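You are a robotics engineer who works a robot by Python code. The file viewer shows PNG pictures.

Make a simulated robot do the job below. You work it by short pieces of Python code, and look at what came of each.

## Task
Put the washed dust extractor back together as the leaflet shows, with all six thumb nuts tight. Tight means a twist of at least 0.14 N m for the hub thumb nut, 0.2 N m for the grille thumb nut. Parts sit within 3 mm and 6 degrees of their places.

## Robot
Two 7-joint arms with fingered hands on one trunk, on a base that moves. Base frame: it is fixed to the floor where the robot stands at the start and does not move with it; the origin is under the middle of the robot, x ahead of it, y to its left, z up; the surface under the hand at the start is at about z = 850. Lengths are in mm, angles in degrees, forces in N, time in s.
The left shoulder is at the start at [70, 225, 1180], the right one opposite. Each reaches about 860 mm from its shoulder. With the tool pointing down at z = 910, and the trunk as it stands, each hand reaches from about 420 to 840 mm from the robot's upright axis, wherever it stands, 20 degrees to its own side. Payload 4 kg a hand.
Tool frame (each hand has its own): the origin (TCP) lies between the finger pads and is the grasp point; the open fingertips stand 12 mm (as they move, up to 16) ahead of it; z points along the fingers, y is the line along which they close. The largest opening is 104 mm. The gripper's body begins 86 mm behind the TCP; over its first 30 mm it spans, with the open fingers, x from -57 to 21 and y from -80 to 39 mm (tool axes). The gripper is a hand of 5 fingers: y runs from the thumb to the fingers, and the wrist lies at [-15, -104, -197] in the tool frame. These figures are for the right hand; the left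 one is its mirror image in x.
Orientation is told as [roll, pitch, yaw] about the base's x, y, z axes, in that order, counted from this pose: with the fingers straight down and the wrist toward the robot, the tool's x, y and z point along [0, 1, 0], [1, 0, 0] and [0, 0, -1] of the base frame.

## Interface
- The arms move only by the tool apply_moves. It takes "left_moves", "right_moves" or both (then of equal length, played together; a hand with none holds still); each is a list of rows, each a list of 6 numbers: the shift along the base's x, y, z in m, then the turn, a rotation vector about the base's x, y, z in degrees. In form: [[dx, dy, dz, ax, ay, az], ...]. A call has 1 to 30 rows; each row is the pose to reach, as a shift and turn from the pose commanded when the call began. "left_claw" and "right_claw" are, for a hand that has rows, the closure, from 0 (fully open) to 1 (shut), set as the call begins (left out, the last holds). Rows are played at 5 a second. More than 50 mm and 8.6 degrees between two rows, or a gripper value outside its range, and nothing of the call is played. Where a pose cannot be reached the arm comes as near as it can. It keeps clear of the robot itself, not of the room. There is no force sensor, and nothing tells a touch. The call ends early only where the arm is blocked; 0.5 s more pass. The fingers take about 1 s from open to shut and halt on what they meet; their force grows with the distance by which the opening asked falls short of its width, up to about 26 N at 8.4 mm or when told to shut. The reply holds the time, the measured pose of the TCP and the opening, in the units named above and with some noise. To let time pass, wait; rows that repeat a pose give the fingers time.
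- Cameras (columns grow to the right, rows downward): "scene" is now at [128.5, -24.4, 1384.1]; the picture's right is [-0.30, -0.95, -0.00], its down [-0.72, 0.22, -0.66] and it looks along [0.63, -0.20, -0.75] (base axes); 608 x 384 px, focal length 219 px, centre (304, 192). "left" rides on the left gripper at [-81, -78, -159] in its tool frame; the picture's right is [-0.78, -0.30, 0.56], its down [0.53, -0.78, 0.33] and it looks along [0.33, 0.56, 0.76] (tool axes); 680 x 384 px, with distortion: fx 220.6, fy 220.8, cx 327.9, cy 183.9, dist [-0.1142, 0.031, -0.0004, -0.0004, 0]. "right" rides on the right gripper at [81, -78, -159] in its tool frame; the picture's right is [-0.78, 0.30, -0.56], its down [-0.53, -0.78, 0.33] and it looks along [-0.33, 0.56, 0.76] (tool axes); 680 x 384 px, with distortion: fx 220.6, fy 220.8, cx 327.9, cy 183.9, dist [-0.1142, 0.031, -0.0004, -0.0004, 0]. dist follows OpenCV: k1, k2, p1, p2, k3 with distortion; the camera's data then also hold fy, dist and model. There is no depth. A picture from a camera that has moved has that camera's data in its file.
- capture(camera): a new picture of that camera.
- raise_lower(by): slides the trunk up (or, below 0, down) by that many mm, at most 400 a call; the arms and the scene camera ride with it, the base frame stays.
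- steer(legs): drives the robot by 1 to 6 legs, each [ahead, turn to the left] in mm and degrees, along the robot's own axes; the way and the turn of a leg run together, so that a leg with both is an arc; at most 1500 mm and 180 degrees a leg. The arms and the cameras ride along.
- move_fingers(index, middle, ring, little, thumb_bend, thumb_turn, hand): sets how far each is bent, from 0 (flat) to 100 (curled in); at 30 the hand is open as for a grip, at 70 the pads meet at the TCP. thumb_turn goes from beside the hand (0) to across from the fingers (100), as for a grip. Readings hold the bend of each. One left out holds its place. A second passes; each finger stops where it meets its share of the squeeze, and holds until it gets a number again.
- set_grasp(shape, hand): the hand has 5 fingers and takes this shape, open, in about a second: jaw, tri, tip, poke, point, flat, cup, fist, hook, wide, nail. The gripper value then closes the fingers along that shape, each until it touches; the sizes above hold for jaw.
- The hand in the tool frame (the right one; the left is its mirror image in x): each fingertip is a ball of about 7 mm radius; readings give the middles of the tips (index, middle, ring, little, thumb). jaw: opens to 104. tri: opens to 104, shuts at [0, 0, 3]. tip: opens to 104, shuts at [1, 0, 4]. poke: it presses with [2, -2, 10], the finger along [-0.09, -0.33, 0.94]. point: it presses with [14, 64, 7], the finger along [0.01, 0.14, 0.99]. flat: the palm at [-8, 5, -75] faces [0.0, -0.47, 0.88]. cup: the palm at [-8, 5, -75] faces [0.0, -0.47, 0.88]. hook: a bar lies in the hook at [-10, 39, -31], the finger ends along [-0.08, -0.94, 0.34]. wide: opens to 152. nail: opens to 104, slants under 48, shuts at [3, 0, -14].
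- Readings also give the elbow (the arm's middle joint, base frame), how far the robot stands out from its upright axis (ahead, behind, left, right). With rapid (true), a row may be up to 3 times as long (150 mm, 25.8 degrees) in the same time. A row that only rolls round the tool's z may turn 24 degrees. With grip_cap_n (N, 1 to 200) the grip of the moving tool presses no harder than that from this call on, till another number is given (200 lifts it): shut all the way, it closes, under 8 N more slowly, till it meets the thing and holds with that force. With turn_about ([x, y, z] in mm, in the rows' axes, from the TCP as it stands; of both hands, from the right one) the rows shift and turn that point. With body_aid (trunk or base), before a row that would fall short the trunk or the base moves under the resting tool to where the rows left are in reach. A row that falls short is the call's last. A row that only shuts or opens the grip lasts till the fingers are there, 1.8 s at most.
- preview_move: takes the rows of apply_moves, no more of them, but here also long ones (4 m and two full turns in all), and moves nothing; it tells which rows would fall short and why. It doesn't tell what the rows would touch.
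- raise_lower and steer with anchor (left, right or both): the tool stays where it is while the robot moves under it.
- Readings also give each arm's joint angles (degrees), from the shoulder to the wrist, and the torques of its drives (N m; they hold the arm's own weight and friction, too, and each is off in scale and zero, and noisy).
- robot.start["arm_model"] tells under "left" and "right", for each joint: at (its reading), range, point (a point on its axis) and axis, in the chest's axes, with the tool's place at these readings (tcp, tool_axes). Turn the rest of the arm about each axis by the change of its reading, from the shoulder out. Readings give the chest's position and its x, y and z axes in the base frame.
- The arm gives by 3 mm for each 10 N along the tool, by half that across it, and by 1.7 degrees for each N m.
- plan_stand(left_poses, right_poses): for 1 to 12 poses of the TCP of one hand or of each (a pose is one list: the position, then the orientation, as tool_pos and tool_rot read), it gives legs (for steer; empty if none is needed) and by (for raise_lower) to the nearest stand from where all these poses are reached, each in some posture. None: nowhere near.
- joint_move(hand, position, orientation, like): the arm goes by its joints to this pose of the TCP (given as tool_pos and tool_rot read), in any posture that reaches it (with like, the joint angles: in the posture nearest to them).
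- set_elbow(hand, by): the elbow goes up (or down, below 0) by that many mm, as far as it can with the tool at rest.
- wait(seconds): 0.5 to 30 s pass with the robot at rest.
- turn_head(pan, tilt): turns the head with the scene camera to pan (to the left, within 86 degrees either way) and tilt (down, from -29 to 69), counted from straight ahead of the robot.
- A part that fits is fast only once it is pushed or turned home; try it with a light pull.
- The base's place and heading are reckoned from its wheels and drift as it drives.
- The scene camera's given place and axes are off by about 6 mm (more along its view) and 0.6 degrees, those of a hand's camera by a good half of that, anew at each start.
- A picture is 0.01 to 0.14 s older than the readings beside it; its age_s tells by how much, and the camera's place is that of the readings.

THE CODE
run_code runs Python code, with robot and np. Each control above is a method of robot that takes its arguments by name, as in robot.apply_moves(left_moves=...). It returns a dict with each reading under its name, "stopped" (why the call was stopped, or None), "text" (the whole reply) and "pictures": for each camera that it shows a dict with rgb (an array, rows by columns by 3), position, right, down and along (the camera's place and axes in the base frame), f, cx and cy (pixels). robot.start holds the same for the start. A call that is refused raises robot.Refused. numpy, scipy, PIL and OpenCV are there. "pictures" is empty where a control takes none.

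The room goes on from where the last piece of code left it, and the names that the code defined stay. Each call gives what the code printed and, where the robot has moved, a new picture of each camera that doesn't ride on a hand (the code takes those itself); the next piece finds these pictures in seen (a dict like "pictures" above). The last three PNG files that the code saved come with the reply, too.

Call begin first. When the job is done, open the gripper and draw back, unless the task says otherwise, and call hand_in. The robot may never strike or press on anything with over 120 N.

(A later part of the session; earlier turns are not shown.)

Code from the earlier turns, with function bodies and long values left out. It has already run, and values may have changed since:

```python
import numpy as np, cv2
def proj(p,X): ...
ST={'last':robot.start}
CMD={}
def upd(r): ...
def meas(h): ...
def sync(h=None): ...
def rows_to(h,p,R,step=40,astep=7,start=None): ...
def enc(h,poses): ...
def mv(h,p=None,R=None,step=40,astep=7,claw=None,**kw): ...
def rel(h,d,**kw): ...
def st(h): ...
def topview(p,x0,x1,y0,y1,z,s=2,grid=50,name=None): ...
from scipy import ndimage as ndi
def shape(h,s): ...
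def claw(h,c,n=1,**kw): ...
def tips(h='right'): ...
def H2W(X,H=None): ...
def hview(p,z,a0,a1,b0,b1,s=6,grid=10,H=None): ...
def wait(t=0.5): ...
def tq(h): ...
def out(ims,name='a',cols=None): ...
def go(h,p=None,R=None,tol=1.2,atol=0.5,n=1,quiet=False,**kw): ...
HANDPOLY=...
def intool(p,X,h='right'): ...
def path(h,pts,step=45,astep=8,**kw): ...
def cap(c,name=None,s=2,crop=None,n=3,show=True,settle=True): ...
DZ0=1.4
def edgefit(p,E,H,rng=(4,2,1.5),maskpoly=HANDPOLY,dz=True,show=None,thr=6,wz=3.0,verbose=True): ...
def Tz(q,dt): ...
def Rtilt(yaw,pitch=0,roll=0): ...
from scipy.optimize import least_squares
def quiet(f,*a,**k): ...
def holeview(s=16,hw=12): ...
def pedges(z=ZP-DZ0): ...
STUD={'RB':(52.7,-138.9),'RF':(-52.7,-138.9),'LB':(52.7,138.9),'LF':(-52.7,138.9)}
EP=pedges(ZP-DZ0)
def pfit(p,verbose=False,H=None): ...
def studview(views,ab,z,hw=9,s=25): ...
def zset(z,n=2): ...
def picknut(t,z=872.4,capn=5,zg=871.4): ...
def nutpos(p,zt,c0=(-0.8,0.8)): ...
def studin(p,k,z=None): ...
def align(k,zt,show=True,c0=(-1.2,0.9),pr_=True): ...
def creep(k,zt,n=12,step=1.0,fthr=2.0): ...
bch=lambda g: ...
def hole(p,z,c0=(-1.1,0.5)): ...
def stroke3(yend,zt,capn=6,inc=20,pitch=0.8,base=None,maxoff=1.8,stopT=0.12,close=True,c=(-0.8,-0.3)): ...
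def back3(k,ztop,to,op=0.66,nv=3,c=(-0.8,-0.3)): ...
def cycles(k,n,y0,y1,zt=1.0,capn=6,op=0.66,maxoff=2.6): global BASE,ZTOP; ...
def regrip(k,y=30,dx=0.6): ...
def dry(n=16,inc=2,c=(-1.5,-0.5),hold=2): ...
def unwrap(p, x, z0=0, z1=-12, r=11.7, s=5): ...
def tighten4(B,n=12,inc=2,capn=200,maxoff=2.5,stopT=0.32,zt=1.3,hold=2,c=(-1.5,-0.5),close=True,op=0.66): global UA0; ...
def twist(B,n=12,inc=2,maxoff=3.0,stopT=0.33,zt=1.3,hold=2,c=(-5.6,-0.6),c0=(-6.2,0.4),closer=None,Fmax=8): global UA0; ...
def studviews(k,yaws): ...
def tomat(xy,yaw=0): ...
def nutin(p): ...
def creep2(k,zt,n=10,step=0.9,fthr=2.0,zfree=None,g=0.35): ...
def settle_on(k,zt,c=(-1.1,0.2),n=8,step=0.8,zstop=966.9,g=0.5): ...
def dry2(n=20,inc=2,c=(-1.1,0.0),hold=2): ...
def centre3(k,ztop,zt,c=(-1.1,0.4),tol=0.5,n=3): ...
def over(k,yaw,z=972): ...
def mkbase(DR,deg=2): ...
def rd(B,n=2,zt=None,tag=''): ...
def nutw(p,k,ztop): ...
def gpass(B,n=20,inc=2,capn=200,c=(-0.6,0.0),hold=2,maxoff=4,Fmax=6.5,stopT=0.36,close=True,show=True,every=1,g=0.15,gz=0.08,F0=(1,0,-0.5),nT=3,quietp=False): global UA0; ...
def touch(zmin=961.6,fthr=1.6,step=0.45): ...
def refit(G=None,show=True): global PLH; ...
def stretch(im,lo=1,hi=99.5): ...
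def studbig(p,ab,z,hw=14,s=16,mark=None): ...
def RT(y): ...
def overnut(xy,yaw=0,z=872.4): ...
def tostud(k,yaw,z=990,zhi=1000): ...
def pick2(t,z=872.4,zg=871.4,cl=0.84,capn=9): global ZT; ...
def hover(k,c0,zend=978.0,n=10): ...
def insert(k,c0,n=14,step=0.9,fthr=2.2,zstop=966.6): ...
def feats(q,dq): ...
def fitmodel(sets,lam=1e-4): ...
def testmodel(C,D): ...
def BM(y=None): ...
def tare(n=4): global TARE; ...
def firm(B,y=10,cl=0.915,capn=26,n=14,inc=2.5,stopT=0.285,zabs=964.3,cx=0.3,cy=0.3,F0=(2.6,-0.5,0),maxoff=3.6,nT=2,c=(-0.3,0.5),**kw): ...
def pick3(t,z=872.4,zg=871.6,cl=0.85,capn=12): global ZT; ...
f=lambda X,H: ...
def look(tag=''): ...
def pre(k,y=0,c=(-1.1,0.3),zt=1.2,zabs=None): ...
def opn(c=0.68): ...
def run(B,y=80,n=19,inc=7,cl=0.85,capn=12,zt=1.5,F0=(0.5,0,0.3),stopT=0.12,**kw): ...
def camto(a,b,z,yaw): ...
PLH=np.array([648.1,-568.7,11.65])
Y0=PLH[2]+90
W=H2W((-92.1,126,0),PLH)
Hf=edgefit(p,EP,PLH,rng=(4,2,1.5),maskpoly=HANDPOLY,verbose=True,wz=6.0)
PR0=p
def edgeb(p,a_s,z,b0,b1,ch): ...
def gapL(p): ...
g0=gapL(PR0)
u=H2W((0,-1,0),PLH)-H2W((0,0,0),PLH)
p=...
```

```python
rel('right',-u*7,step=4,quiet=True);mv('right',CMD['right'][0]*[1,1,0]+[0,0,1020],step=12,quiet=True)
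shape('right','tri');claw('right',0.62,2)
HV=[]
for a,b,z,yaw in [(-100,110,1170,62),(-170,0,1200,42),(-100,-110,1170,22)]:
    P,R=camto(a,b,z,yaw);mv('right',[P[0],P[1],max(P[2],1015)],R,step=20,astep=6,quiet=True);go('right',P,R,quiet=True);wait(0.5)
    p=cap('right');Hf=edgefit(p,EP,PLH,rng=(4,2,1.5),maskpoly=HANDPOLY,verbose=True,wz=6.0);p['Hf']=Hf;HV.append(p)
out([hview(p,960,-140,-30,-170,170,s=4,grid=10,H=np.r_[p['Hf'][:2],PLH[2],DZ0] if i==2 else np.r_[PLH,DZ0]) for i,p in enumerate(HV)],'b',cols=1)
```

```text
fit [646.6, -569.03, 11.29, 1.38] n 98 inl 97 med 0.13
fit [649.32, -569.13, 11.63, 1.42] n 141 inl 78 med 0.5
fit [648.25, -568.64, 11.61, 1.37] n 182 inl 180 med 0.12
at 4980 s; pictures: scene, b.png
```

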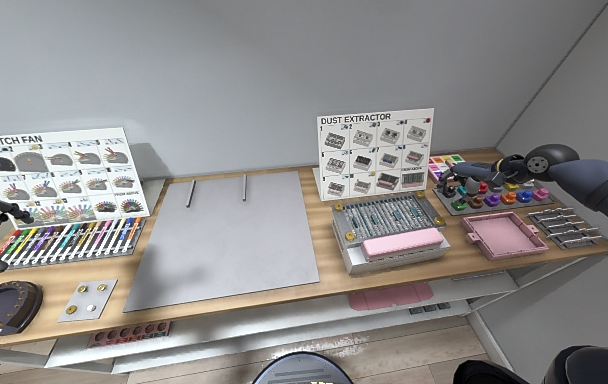

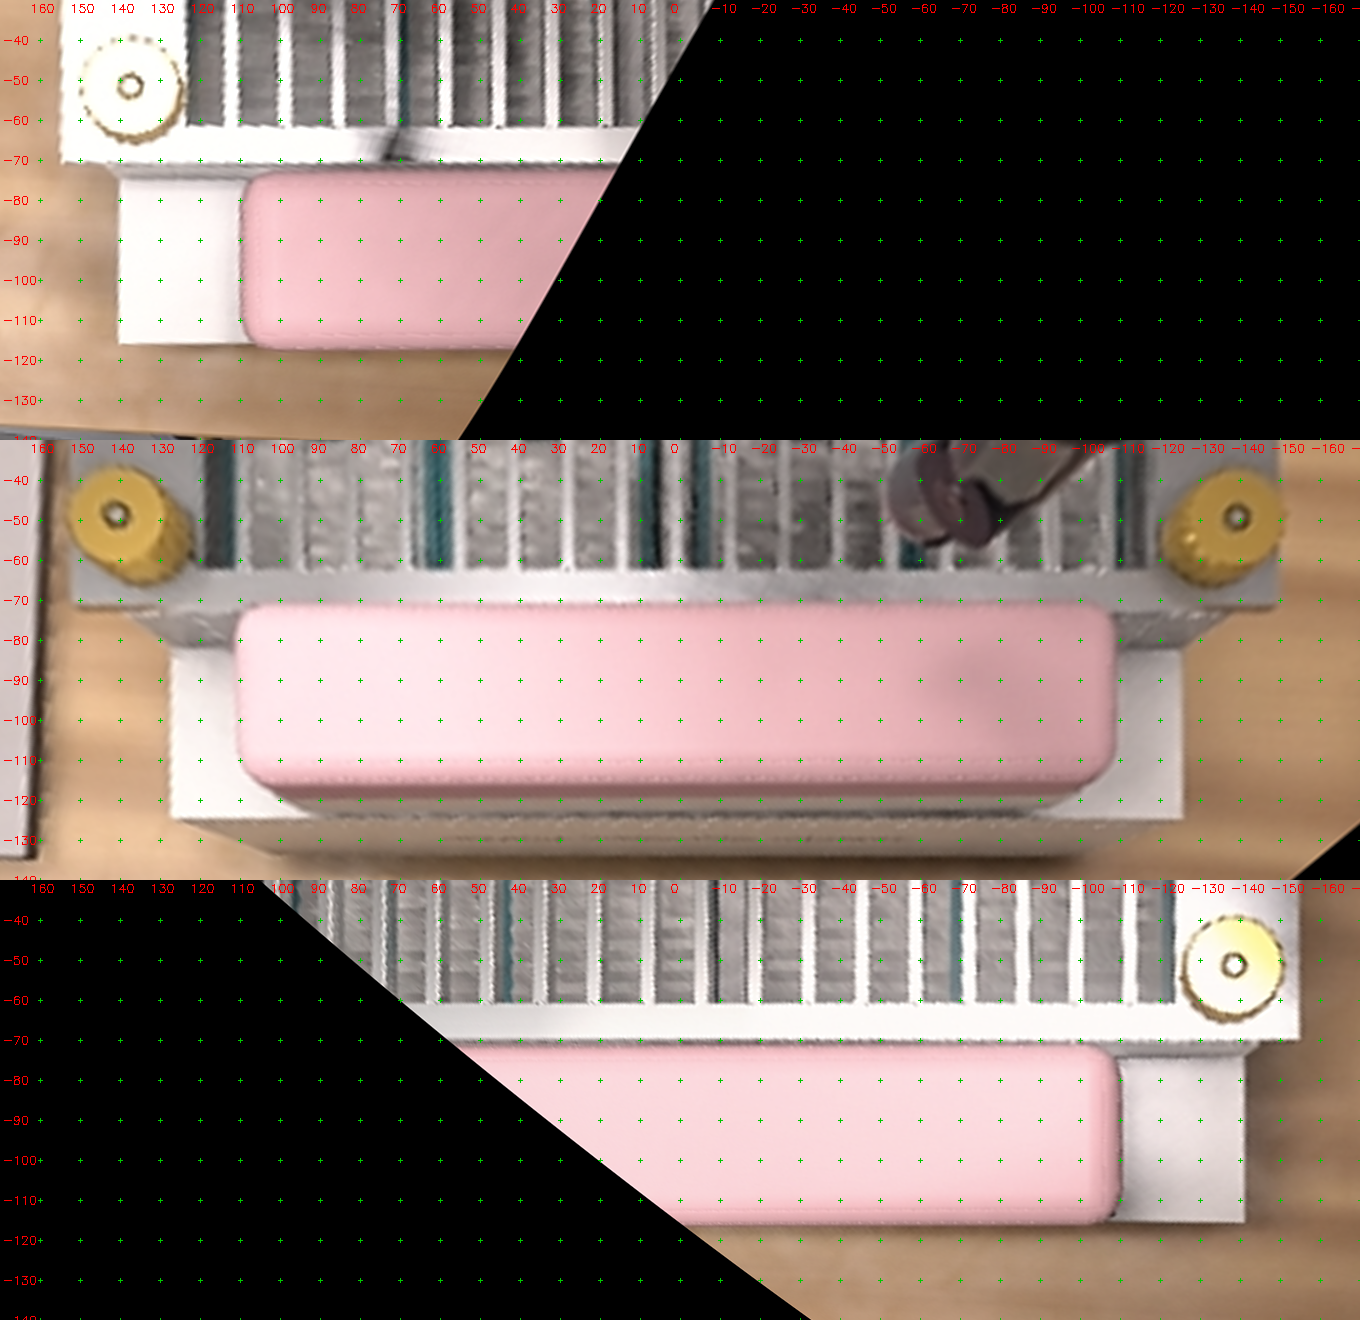

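```python
PL0=np.array([662.4,-555.2,18.17])
RP=Rtilt(14,-45);BALL=np.array([1.9,1.9,3.7])
def ballat(a,b,z): return H2W((a,b,z),PLH)-RP@BALL
P1=ballat(-138,-133,1010);P2=ballat(-138,-133,896);P3=ballat(-95,-131,896)
ps=rows_to('right',P1,RP,60,12);ps+=rows_to('right',P2,RP,60,12,start=ps[-1]);ps+=rows_to('right',P3,RP,60,12,start=ps[-1])
r=robot.preview_move(right_moves=enc('right',ps));print(len(ps),r['text'][:600])
for nm,v in [('cam',(81,-78,-159)),('wrist',(-15,-104,-197)),('thumbside',(0,-55,-60)),('body',(0,-80,-100)),('little',(-58,20,-50)),('knuckle',(0,41,-45))]:
    X=P2+RP@np.array(v,float);d=X[:2]-PLH[:2];an=np.radians(PLH[2]);print(nm,np.round(X),np.round([d@[np.cos(an),np.sin(an)],d@[-np.sin(an),np.cos(an)]]))
ps_=cap('scene');out([topview(ps_,857,380,760,-950,-350,s=1.6)] if False else [hview(HV[2],857,-260,60,-360,-60,s=3,grid=20,H=PLH)],'a')
```

```text
7 every row is in reach
right fingertips at the last pose, as now bent (base frame): [[598.0, -705.0, 914.0], [602.0, -722.0, 914.0], [542.0, -754.0, 932.0], [540.0, -767.0, 936.0], [563.0, -723.0, 877.0]]
cam [ 354. -692.  955.] [-313.  -61.]
wrist [ 334. -796.  963.] [-354. -159.]
thumbside [ 458. -749.  901.] [-223. -138.]
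body [ 413. -760.  911.] [-269. -140.]
little [ 530. -791.  947.] [-161. -194.]
knuckle [ 534. -730.  958.] [-145. -135.]
at 4980 s; pictures: scene, a.png
```

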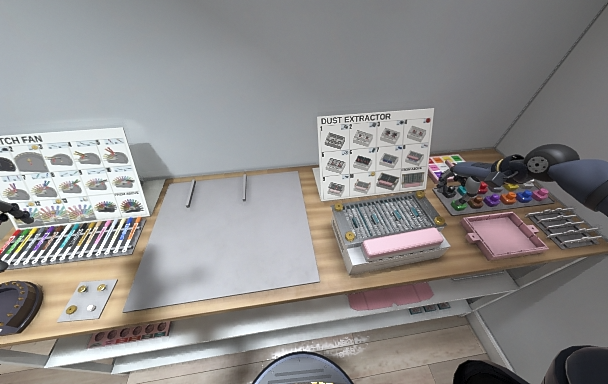

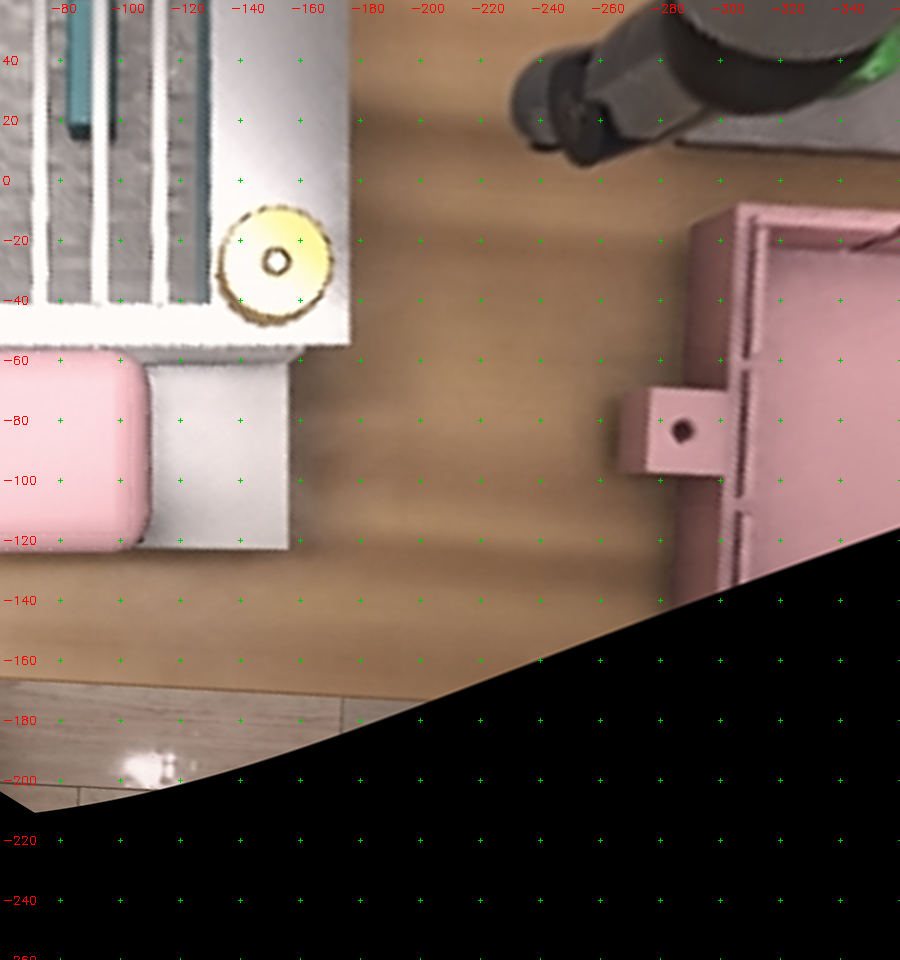

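```python
mv('right',CMD['right'][0]*[1,1,0]+[0,0,1040],step=15,quiet=True);shape('right','poke')
P1=ballat(-150,-133,1020)
mv('right',P1,RP,step=15,astep=4)
go('right',ballat(-140,-133,930),RP,step=15,quiet=True);go('right',P2,RP,step=8);tips()
p=cap('right');out([p['rgb']],'a');print(ST['last']['right_elbow'])
```

```text
right t 4985.7 pos [ 525.  -729.9 1022.9] rot [  0.1 -45.   13.9] err [0.335 2.152 1.627] aerr [ 0.069  0.017 -0.029] open 0.0 q [ 123.  147. -133.  125.  127.  -21.  -73.]
LARGE ERR [-1.917 -2.672 37.027]
right t 4989.4 pos [ 534.5 -732.3  934.3] rot [  0.1 -45.   13.9] err [-1.917 -2.672 37.027] aerr [ 0.069  0.017 -0.029] open 0.0 q [ 129.  147. -147.  113.  147.  -21. -103.]
poke open 0.0 bend [71.0, 93.0, 95.0, 96.0, 100.0, 100.0] tips [[2.0, 1.2, 3.0], [-8.7, -4.2, -46.6], [-25.3, -7.3, -54.9], [-36.6, -8.4, -60.8], [6.4, -3.4, -41.5]]
[36.4, -745.5, 1079.1]
at 4990 s; pictures: scene, a.png
```

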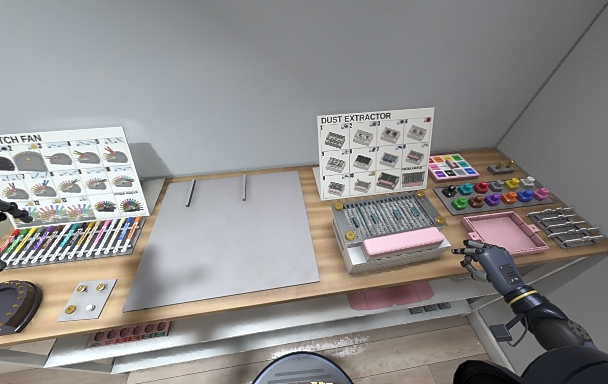

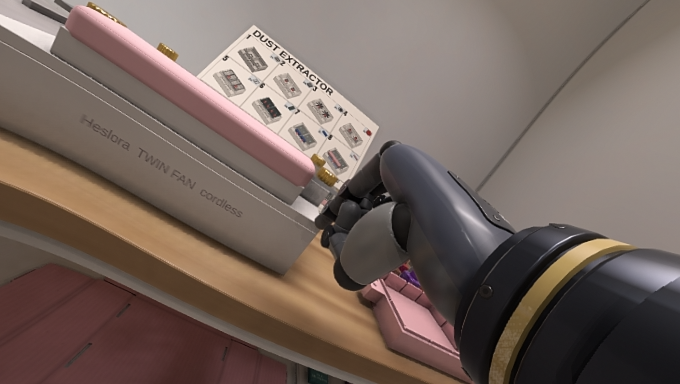

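```python
sync('right');mv('right',ballat(-150,-133,985),RP,step=12)
r=upd(robot.set_elbow(hand='right',by=200));print(r['stopped'],ST['last']['right_elbow']);sync('right');st('right')
ps=rows_to('right',P2,RP,20,8);ps+=rows_to('right',P3,RP,20,8,start=ps[-1])
r=robot.preview_move(right_moves=enc('right',ps));print(len(ps),r['text'][:400])
```

```text
right t 4991.3 pos [ 524.1 -731.2  987.6] rot [  0.1 -45.2  14.4] err [-0.565  0.852  1.327] aerr [ 0.117 -0.177  0.471] open 0.0 q [ 121.  144. -139.  121.  147.  -19.  -96.]
None [25.1, -773.5, 1138.3]
right t 4992.1 pos [ 524.3 -731.   987.2] rot [  0.1 -45.2  14.4] err [0. 0. 0.] aerr [0. 0. 0.] open 0.0 q [ 117.  141. -139.  121.  163.  -17. -111.]
8 right hand would fall short: row 4, 5, 6, 7, 8 (row 4: joint 2, 3 at its end (1 is at the shoulder); short by 19.0 mm and 0.0 degrees; another posture of the arm reaches the last pose; with body_aid the robot looks for a place from which the rows are in reach)
right fingertips at the last pose, as now bent (base frame): [[581.0, -717.0, 896.0], [546.0, -737.0, 928.0], [542.0, -754.0, 932.0], [540.
at 4992 s; pictures: scene
```

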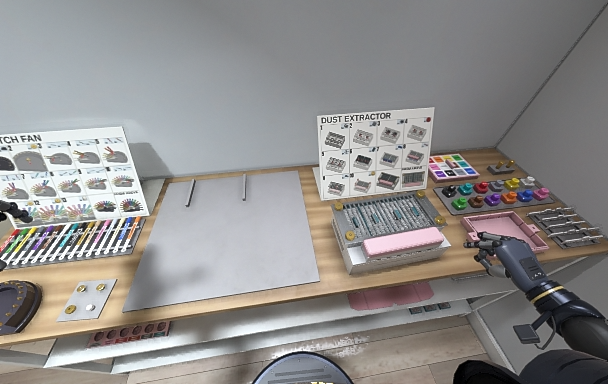

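```python
r=upd(robot.set_elbow(hand='right',by=-40));sync('right')
mv('right',ballat(-150,-133,950),RP,step=12)
r=upd(robot.raise_lower(by=-70));sync();print(r['stopped']);st('right');st('left') if False else None
```

```text
right t 4994.3 pos [ 523.3 -732.1  951.2] rot [  0.2 -44.5  13.8] err [-1.365 -0.048 -0.073] aerr [ 0.018  0.519 -0.059] open 0.0 q [ 126.  147. -144.  116.  145.  -21. -100.]
None
right t 4995.7 pos [ 523.9 -731.9  881. ] rot [  0.2 -44.5  13.8] err [0. 0. 0.] aerr [0. 0. 0.] open 0.0 q [ 126.  147. -144.  116.  146.  -21. -101.]
at 4996 s; pictures: scene
```

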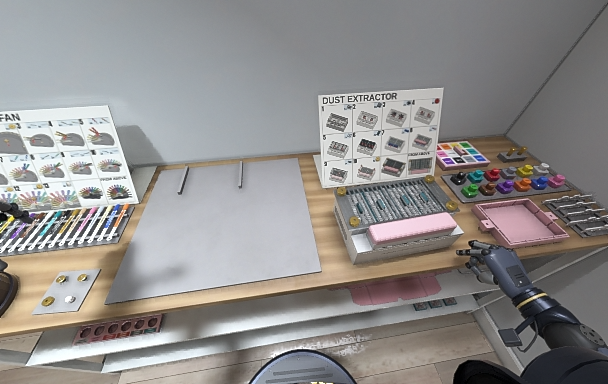

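```python
go('right',ballat(-150,-133,898),RP,step=8,quiet=True);go('right',ballat(-134,-133,898),RP,step=8)
def Fnow(t0,n=2):
    ts=[tq('right')]
    for _ in range(n-1): quiet(wait,0.5);ts.append(tq('right'))
    return Tz(ST['last']['right_joint angles'],np.mean(ts,0)-t0)[:3]
quiet(wait,0.5);t0=tq('right');quiet(wait,0.5);t0=(t0+tq('right'))/2
ud=np.array([np.cos(np.radians(17)),np.sin(np.radians(17)),0])
S0=cap('scene');C0=cap('right')
for i in range(8):
    rel('right',ud*1.5,quiet=True);F=Fnow(t0);print(i,np.round(meas('right')[0],1),np.round(F,1),ST['last']['right_fingertips'][0])
    if np.linalg.norm(F)>4: break
p=cap('right');out([C0['rgb'],p['rgb']],'a',cols=2)
```

```text
right t 4999.0 pos [ 540.5 -729.   899.7] rot [  0. -45.  14.] err [ 0.165 -0.179  0.427] aerr [-0.  0.  0.] open 0.0 q [ 126.  144. -144.  118.  145.  -18.  -98.]
0 [ 541.1 -728.7  897.9] [-1.3 -0.1  0.5] [2.0, 1.2, 3.0]
1 [ 542.5 -729.8  898.3] [-1.9  0.   0.7] [2.0, 1.2, 3.0]
2 [ 544.5 -728.8  899.2] [-1.7 -0.2  0.6] [2.0, 1.2, 3.0]
3 [ 545.6 -729.7  897.2] [-2.3  0.1  0.8] [2.0, 1.2, 3.0]
4 [ 547.1 -727.   899.1] [-2.2 -0.2  0.6] [2.0, 1.2, 3.0]
5 [ 549.  -728.   898.6] [-2.2  0.1  0.6] [2.0, 1.2, 3.0]
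6 [ 550.2 -728.5  898.8] [-2.7  0.3  0.8] [2.8, -0.4, 3.0]
7 [ 550.3 -726.6  899.2] [-6.  -0.   1.7] [2.0, -0.9, 2.6]
at 5010 s; pictures: scene, a.png
```

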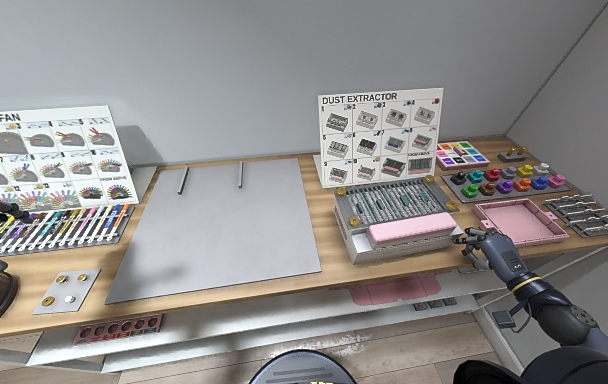

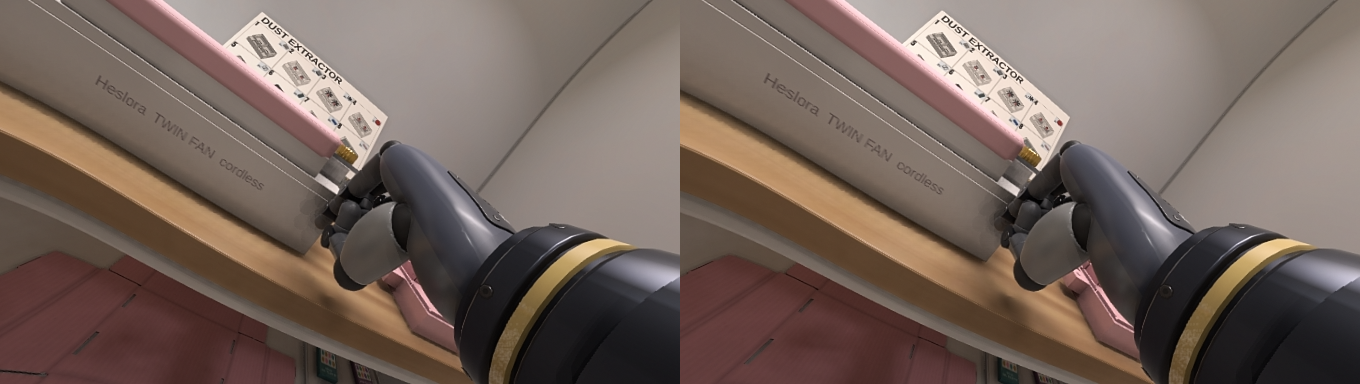

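```python
def nutsxy(ps,H):
    o=[];g=ps['rgb'].astype(float);yl=np.clip((g[...,0]+g[...,1])/2-g[...,2]-0.38*g[...,0],0,None)
    c=np.array(ps['position']);Rm=np.array([ps['right'],ps['down'],ps['along']]).T
    for kk in ('RF','RB','LF','LB'):
        uv=proj(ps,H2W((*STUD[kk],961),H))[0]
        for it in range(3):
            V,U=np.mgrid[:g.shape[0],:g.shape[1]];w=yl*(np.hypot(U-uv[0],V-uv[1])<8);uv=np.array([(w*U).sum(),(w*V).sum()])/w.sum()
        d=Rm@np.array([(uv[0]-ps['cx'])/ps['f'],(uv[1]-ps['cy'])/ps['f'],1]);o.append((c+d*(961-c[2])/d[2])[:2])
    return np.array(o)
N0=nutsxy(S0,PLH);NW=np.array([H2W((*STUD[kk],0),PLH)[:2] for kk in ('RF','RB','LF','LB')]);print(np.round(N0-NW,1))
def track(H):
    ps=cap('scene');N=nutsxy(ps,H)-(N0-NW);A=np.array([STUD[kk] for kk in ('RF','RB','LF','LB')])
    s=least_squares(lambda h:(np.array([H2W((*a,0),h)[:2] for a in A])-N).ravel(),H);return s.x,np.abs(s.fun).max()
Hc=PLH.copy()
for i in range(6):
    mv('right',CMD['right'][0]+ud*3,step=0.75,quiet=True);F=Fnow(t0);Hc,e=track(Hc);print(i,np.round(meas('right')[0],1),np.round(F,1),ST['last']['right_fingertips'][0],np.round(Hc,1),round(e,1))
    if np.linalg.norm(F)>18: break
```

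```text
[[-11.9  15.7]
 [-17.2  16. ]
 [ -8.2   7.2]
 [-11.6   6.8]]
0 [ 550.6 -725.9  898.7] [-9.9 -1.   2.2] [2.8, -2.0, 2.3] [ 648.4 -568.7   11.5] 0.7
1 [ 553.2 -726.1  898.7] [-13.   -1.4   0.7] [1.9, -0.2, 3.2] [ 649.6 -568.1   12.1] 0.6
2 [ 557.9 -725.9  899.5] [-12.7  -2.4  -0.6] [2.6, 2.1, 3.9] [ 653.4 -565.9   13.9] 0.7
3 [ 560.6 -725.4  900.7] [-12.8  -3.2   3.8] [1.9, 1.4, 2.6] [ 653.4 -566.    13.9] 1.1
4 [ 564.8 -722.3  898.2] [-8.4 -0.6  0.3] [2.8, -3.6, 2.3] [ 653.6 -566.    13.9] 0.8
5 [ 565.9 -722.9  898.3] [-14.3  -2.2  -0.4] [1.9, 2.0, 3.9] [ 656.9 -564.2   15.7] 0.9
at 5023 s; pictures: scene
```

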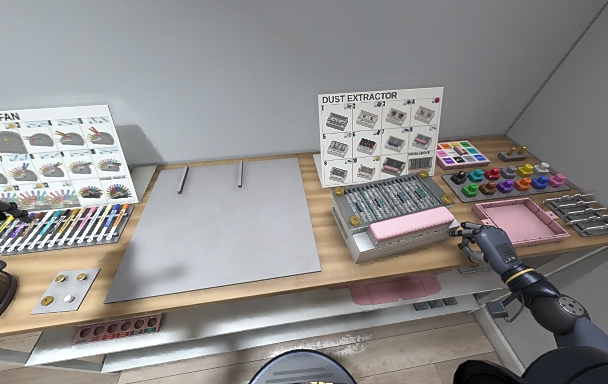

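```python
ud=np.array([np.cos(np.radians(50)),np.sin(np.radians(50)),0])
for i in range(9):
    mv('right',CMD['right'][0]+ud*2,step=0.7,quiet=True);F=Fnow(t0);Hc,e=track(Hc);print(i,np.round(meas('right')[0],1),np.round(F,1),ST['last']['right_fingertips'][0],np.round(Hc,1),round(e,1))
    if np.linalg.norm(F)>20 or Hc[0]>661.8 or Hc[2]>17.9: break
```

```text
0 [ 567.7 -722.7  898.3] [-13.4  -4.8  -0.1] [2.2, 0.3, 1.8] [ 656.9 -564.2   15.6] 0.9
1 [ 569.5 -720.4  899.1] [-8.  -2.4  0.6] [2.5, -2.1, 1.7] [ 656.9 -564.2   15.7] 0.9
2 [ 569.6 -718.9  899.3] [-15.9  -5.6   1.1] [1.6, -0.2, 2.5] [ 657.7 -563.2   16.3] 0.7
3 [ 572.  -717.3  898.9] [-14.5  -4.8  -1.1] [1.5, 1.3, 4.0] [ 660.1 -562.    17.1] 1.0
4 [ 572.7 -716.8  899.8] [-13.9  -6.5   1. ] [1.6, 0.1, 3.9] [ 659.9 -562.2   17.1] 0.5
5 [ 576.  -712.8  900. ] [-13.9  -5.8   1.6] [2.3, -4.2, 1.4] [ 659.8 -561.8   17.1] 1.0
6 [ 574.3 -713.1  900.5] [-11.6  -3.   -1.4] [2.5, -3.1, 2.2] [ 659.9 -561.8   17.1] 0.7
7 [ 574.5 -713.5  900.9] [-14.3  -3.4  -2.1] [1.4, 1.4, 2.7] [ 661.9 -561.2   17.9] 0.6
at 5040 s; pictures: scene
```

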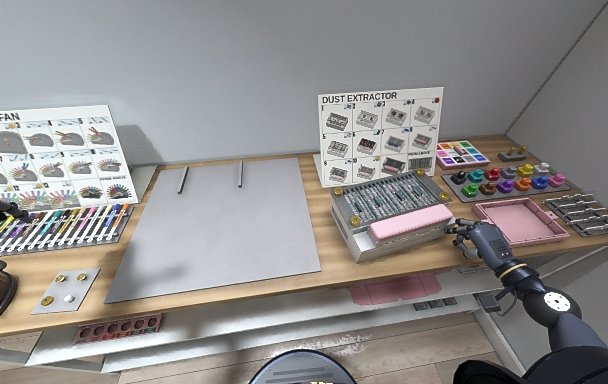

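```python
PLH=Hc.copy()
mv('right',CMD['right'][0]-np.array([0.95,0.31,0])*8,step=2,quiet=True);mv('right',CMD['right'][0]-np.array([0.95,0.31,0])*17,step=6,quiet=True)
mv('right',CMD['right'][0]+[0,0,60],step=12,quiet=True)
r=upd(robot.raise_lower(by=70));sync();st('right')
mv('right',CMD['right'][0]+[20,0,40],step=12,quiet=True)
W=H2W((0,-120,0),PLH);mv('right',[W[0]-40,W[1],1090],Rtilt(20),step=12,astep=4)
go('right',[W[0],W[1],1090],Rtilt(20),step=20);wait(0.5)
p=cap('right');Hf=edgefit(p,EP,PLH,rng=(4,2,1.5),maskpoly=HANDPOLY,verbose=True,wz=6.0)
out([hview(p,961,-150,80,-170,170,s=3,grid=10,H=Hf)],'b',cols=1)
```

```text
right t 5045.0 pos [ 552.5 -719.8 1030.9] rot [ -0.3 -45.1  14.3] err [0. 0. 0.] aerr [0. 0. 0.] open 0.0 q [ 121.  138. -136.  126.  131.  -11.  -74.]
right t 5049.1 pos [ 661.2 -676.3 1089. ] rot [-0.1  0.1 20. ] err [ 2.401 -0.946 -1.   ] aerr [-0.128  0.06   0.   ] open 0.0 q [-19. 139. -14. 111. 165. -12. -39.]
right t 5051.1 pos [ 700.4 -675.5 1089.9] rot [ 0.   0.1 20. ] err [ 1.601 -0.146 -0.1  ] aerr [-0.034  0.094  0.   ] open 0.0 q [-26. 136.  -6. 102. 154. -16. -28.]
fit [662.97, -561.0, 18.16, 1.21] n 251 inl 195 med 0.24
at 5052 s; pictures: scene, b.png
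```

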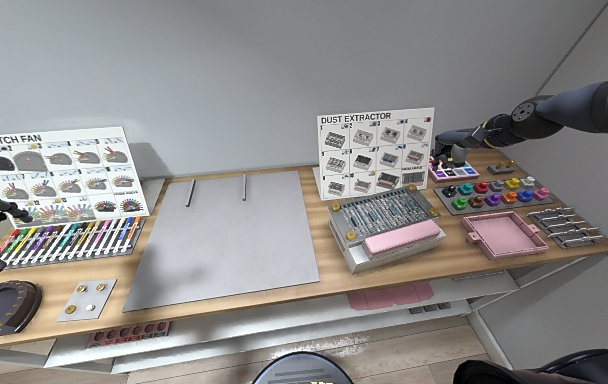

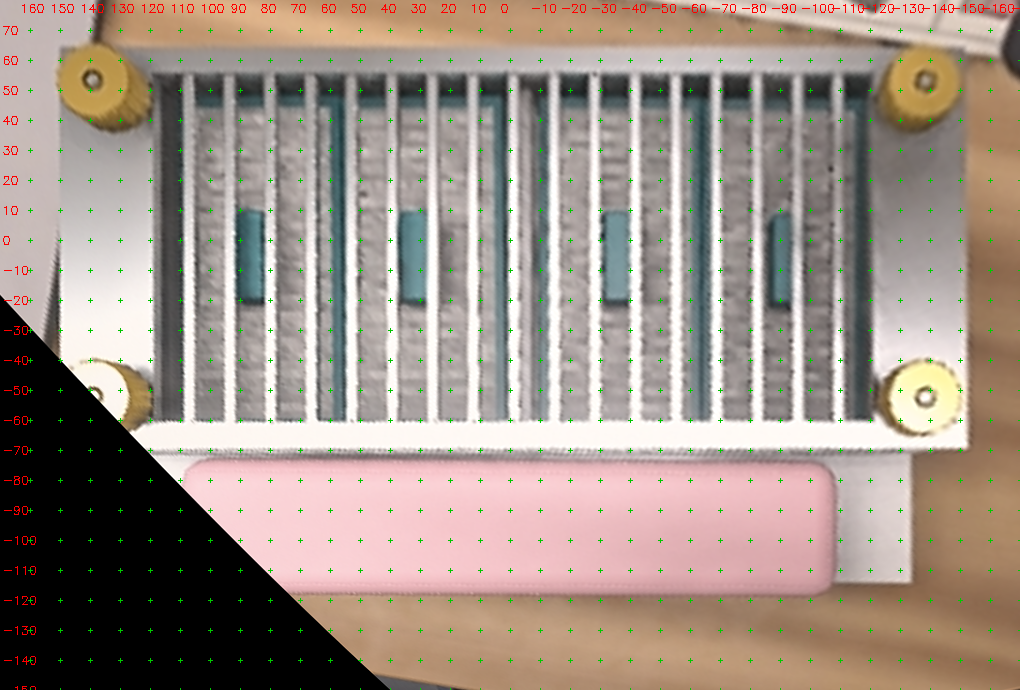

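```python
PLH=np.array([662.7,-561.5,18.16])
mv('right',[560,-650,1130],Rtilt(30),step=20,quiet=False)
try:
    r=upd(robot.joint_move(hand='right',position=[560,-640,1130],orientation=[0,0,30],like=[75,90,-70,115,85,-60,0]));sync('right');st('right');print(r['stopped'],ST['last']['right_elbow'])
except robot.Refused as e: print('refused',e)
```

```text
right t 5054.2 pos [ 560.4 -649.4 1129.8] rot [ 0.   0.2 30. ] err [ 0.4  0.6 -0.2] aerr [-0.1    0.173  0.   ] open 0.0 q [ 11. 131. -25. 127. 134. -24. -21.]
right t 5056.9 pos [ 560.5 -639.7 1129.8] rot [ 0.2  0.  30.3] err [0. 0. 0.] aerr [0. 0. 0.] open 0.0 q [ 70.  99. -58. 128.  96. -61.   6.]
None [218.0, -869.0, 1284.0]
at 5057 s; pictures: scene
```

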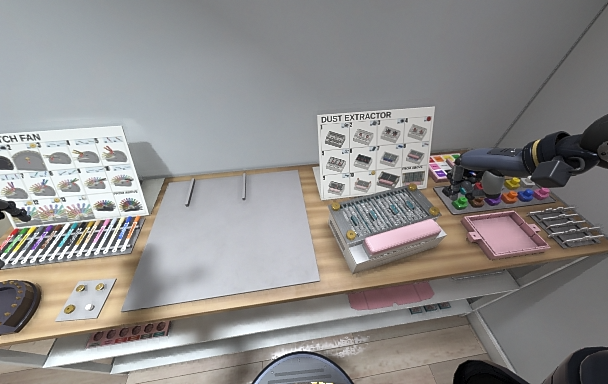

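```python
def restviews():
    HV=[]
    for a,b,z,yaw in [(-100,-110,1175,28),(-170,0,1205,48),(-100,110,1175,68)]:
        P,R=camto(a,b,z,yaw);mv('right',[P[0],P[1],max(P[2],1020)],R,step=20,astep=6,quiet=True);go('right',P,R,quiet=True);wait(0.5)
        p=cap('right');Hf=edgefit(p,EP,PLH,rng=(4,2,1.5),maskpoly=HANDPOLY,verbose=True,wz=6.0);p['Hf']=Hf;HV.append(p)
    out([hview(p,960,-140,-30,-170,170,s=4,grid=10,H=np.r_[PLH,DZ0]) for i,p in enumerate(HV)],'b',cols=1);return HV
HV=restviews()
```

```text
fit [661.8, -560.81, 18.32, 1.31] n 198 inl 176 med 0.13
fit [660.14, -561.23, 17.83, 1.35] n 143 inl 87 med 0.25
fit [661.46, -561.41, 17.99, 1.4] n 106 inl 106 med 0.12
at 5070 s; pictures: scene, b.png
```

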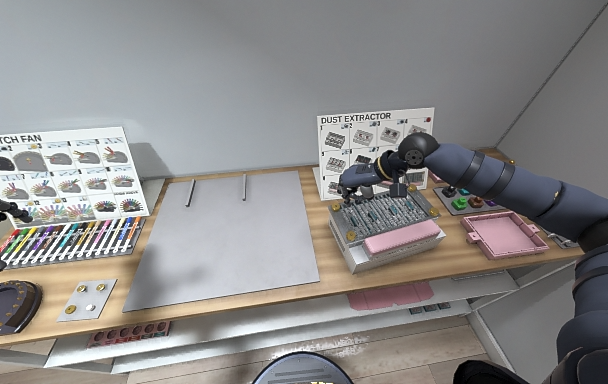

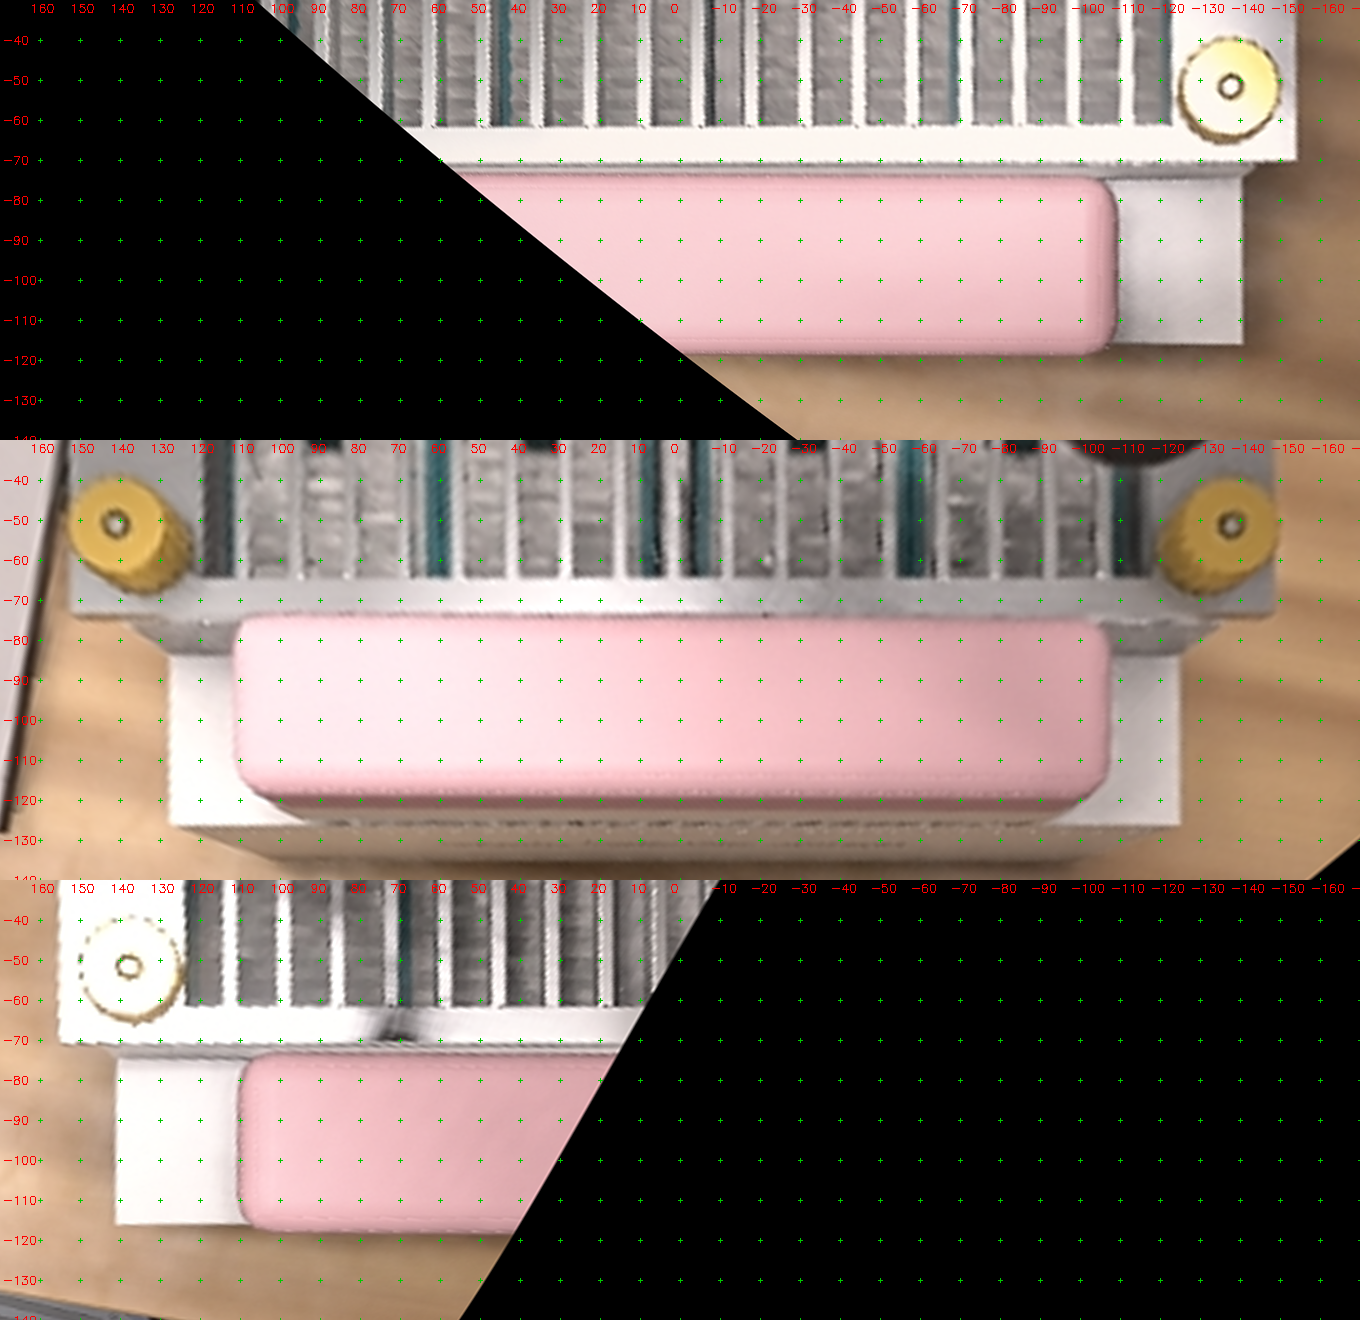

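```python
PLH=np.array([661.7,-561.1,18.16]);RN=Rtilt(PLH[2]+80)
def ballat(a,b,z,R=None): return H2W((a,b,z),PLH)-(RN if R is None else R)@BALL
mv('right',ballat(-133,-45,1020),RN,step=18,astep=6,quiet=True);go('right',ballat(-133,-45,980),RN,step=12,quiet=True)
tare(2)
for z in (965,958,952):
    mv('right',ballat(-133,-45,z),RN,step=5,quiet=True);Wr=Tz(ST['last']['right_joint angles'],tq('right')-BM());print(z,np.round(Wr[:3],1));assert np.linalg.norm(Wr[:3])<4
wait(0.5);p=cap('right');PR1=p;st('right');tips()
out([hview(p,957,-160,-40,-170,0,s=6,grid=10,H=PLH)],'b');out([p['rgb']],'a')
```

```text
tare [-0.19  0.19 -0.89 -0.02]
965 [-0.1  0.2  0.3]
958 [-0.4  0.2  0.2]
952 [-0.3 -0.   0.3]
right t 5080.1 pos [ 551.3 -647.5  955.8] rot [ 0.   0.2 98. ] err [-0.2   -0.578  0.1  ] aerr [-0.198 -0.028 -0.16 ] open 0.0 q [ 54.  82. -70. 102. 120. -68. -85.]
poke open 0.0 bend [71.0, 93.0, 95.0, 96.0, 100.0, 100.0] tips [[2.9, 1.2, 2.9], [-8.7, -4.2, -46.6], [-25.3, -7.3, -54.9], [-36.6, -8.4, -60.8], [5.8, -3.3, -40.6]]
at 5080 s; pictures: scene, b.png, a.png
```

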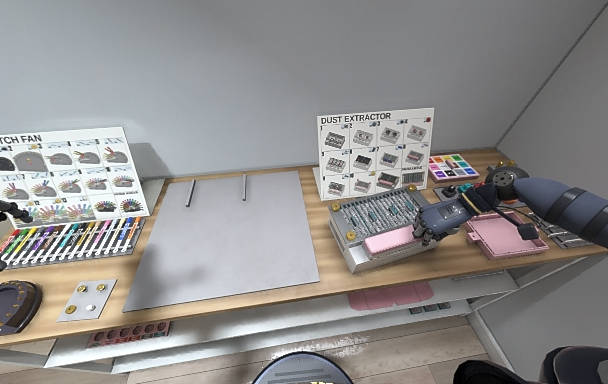

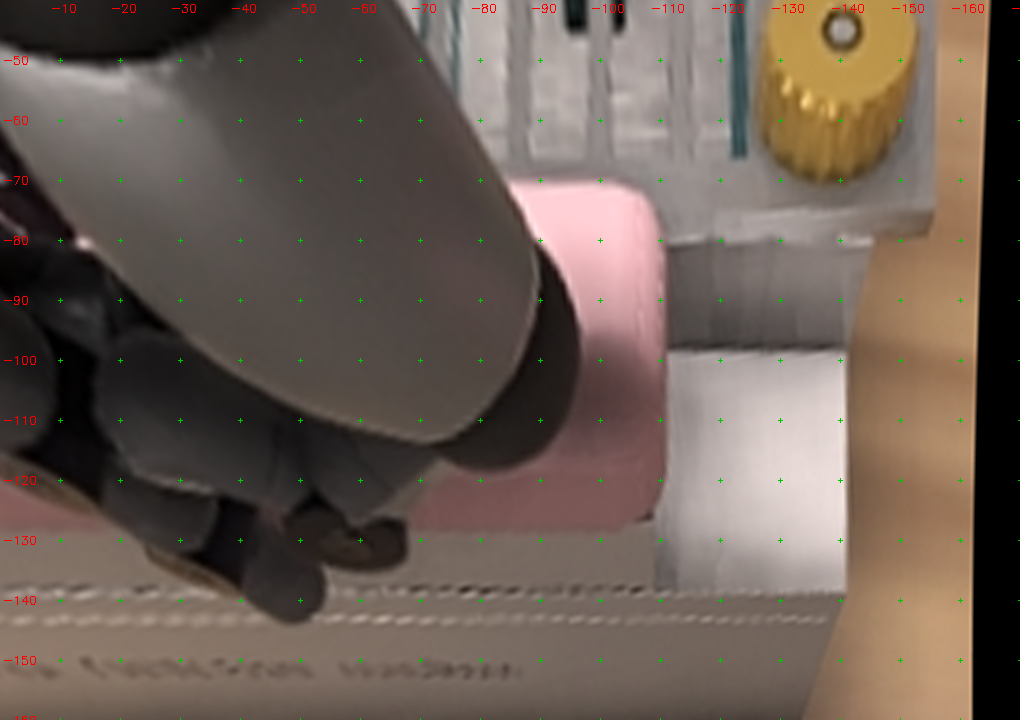

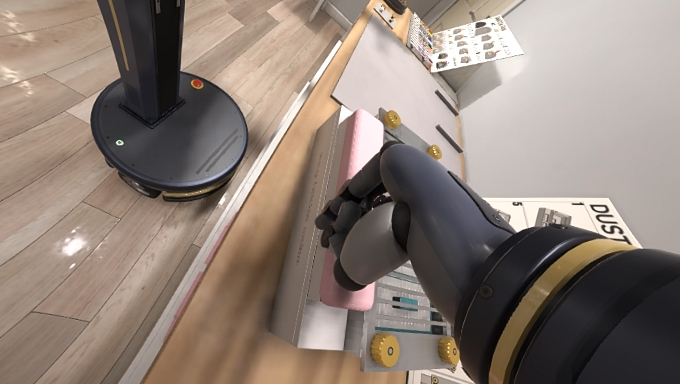

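```python
def edgea(p,b_s,z,a0,a1,ch):
    aa=np.arange(a0,a1,0.1);pr=0
    for b in b_s:
        X=H2W(np.c_[aa,np.full(len(aa),b),np.full(len(aa),z)],PLH);uv=proj(p,X);pr=pr+ndi.map_coordinates(ch(p['rgb'].astype(float)),[uv[:,1],uv[:,0]],order=3)
    d=np.abs(ndi.gaussian_filter1d(pr,6,order=1));return aa[d.argmax()]
def gapB(p):
    e1=edgea(p,[-94,-96,-98,-100],962,-82,-66,lambda g:g[...,0]-g[...,1])
    X=H2W((*STUD['RF'],965.4),PLH);x=hole(p,965.4,intool(p,X)[:2]);an=np.radians(PLH[2]);e2=(x[:2]-PLH[:2])@[np.cos(an),np.sin(an)];return e1,e2,e1-e2
g0=gapB(PR1);print(np.round(g0,1));ua=H2W((1,0,0),PLH)-H2W((0,0,0),PLH);tare(2)
for i in range(22):
    rel('right',ua*(2 if i<3 else 0.5),quiet=True);p=cap('right');g=gapB(p);Wr=Tz(ST['last']['right_joint angles'],tq('right')-BM())
    print(i,np.round(g,1),'moved %.1f'%(g[2]-g0[2]),np.round(Wr[:3],1))
    if g[2]-g0[2]>1.5 or np.linalg.norm(Wr[:3])>3.5: break
out([hview(p,957,-160,-40,-170,0,s=5,grid=10,H=PLH)],'b')
```

```text
[-75.  -54.7 -20.3]
tare [-0.17  0.32 -0.98 -0.03]
0 [-75.  -54.8 -20.2] moved 0.1 [-0.  -0.2  0.2]
1 [-76.  -55.7 -20.3] moved 0.0 [ 0.  -0.2  0.1]
2 [-77.  -56.6 -20.4] moved -0.1 [ 0.2  0.2 -0.2]
3 [-76.9 -56.5 -20.4] moved -0.0 [ 0.1  0.2 -0.2]
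4 [-76.9 -56.5 -20.4] moved -0.1 [ 0.1  0.  -0.1]
5 [-76.2 -56.2 -20. ] moved 0.4 [ 0.   0.1 -0.1]
6 [-76.1 -56.1 -20. ] moved 0.4 [ 0.1  0.1 -0.2]
7 [-74.4 -54.5 -19.9] moved 0.5 [-0.   0.2 -0.3]
8 [-74.2 -54.7 -19.5] moved 0.9 [-0.2 -0.1  0. ]
9 [-74.2 -54.8 -19.4] moved 0.9 [-0.2  0.  -0.1]
10 [-73.1 -55.5 -17.6] moved 2.7 [-0.2  0.  -0. ]
at 5092 s; pictures: scene, b.png
```

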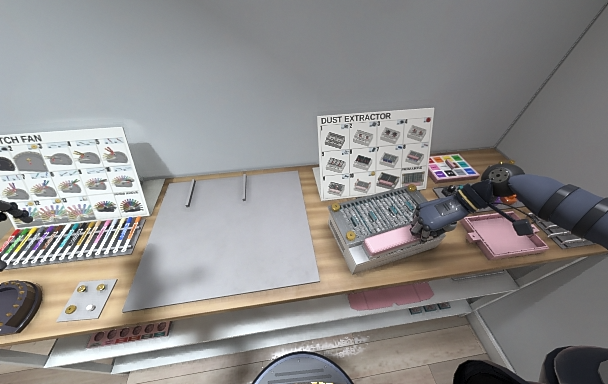

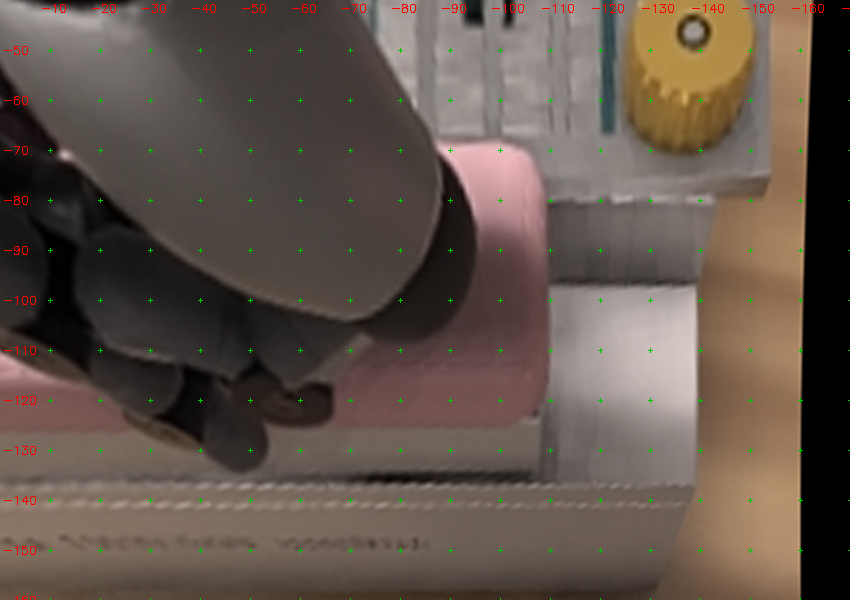

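```python
rel('right',-ua*8,step=4,quiet=True);mv('right',CMD['right'][0]*[1,1,0]+[0,0,1025],step=12,quiet=True)
HV=restviews()
```

```text
fit [661.15, -560.1, 18.17, 1.32] n 199 inl 178 med 0.12
fit [660.39, -561.61, 17.79, 1.35] n 143 inl 91 med 0.25
fit [660.03, -561.71, 17.8, 1.38] n 106 inl 104 med 0.13
at 5109 s; pictures: scene, b.png
```

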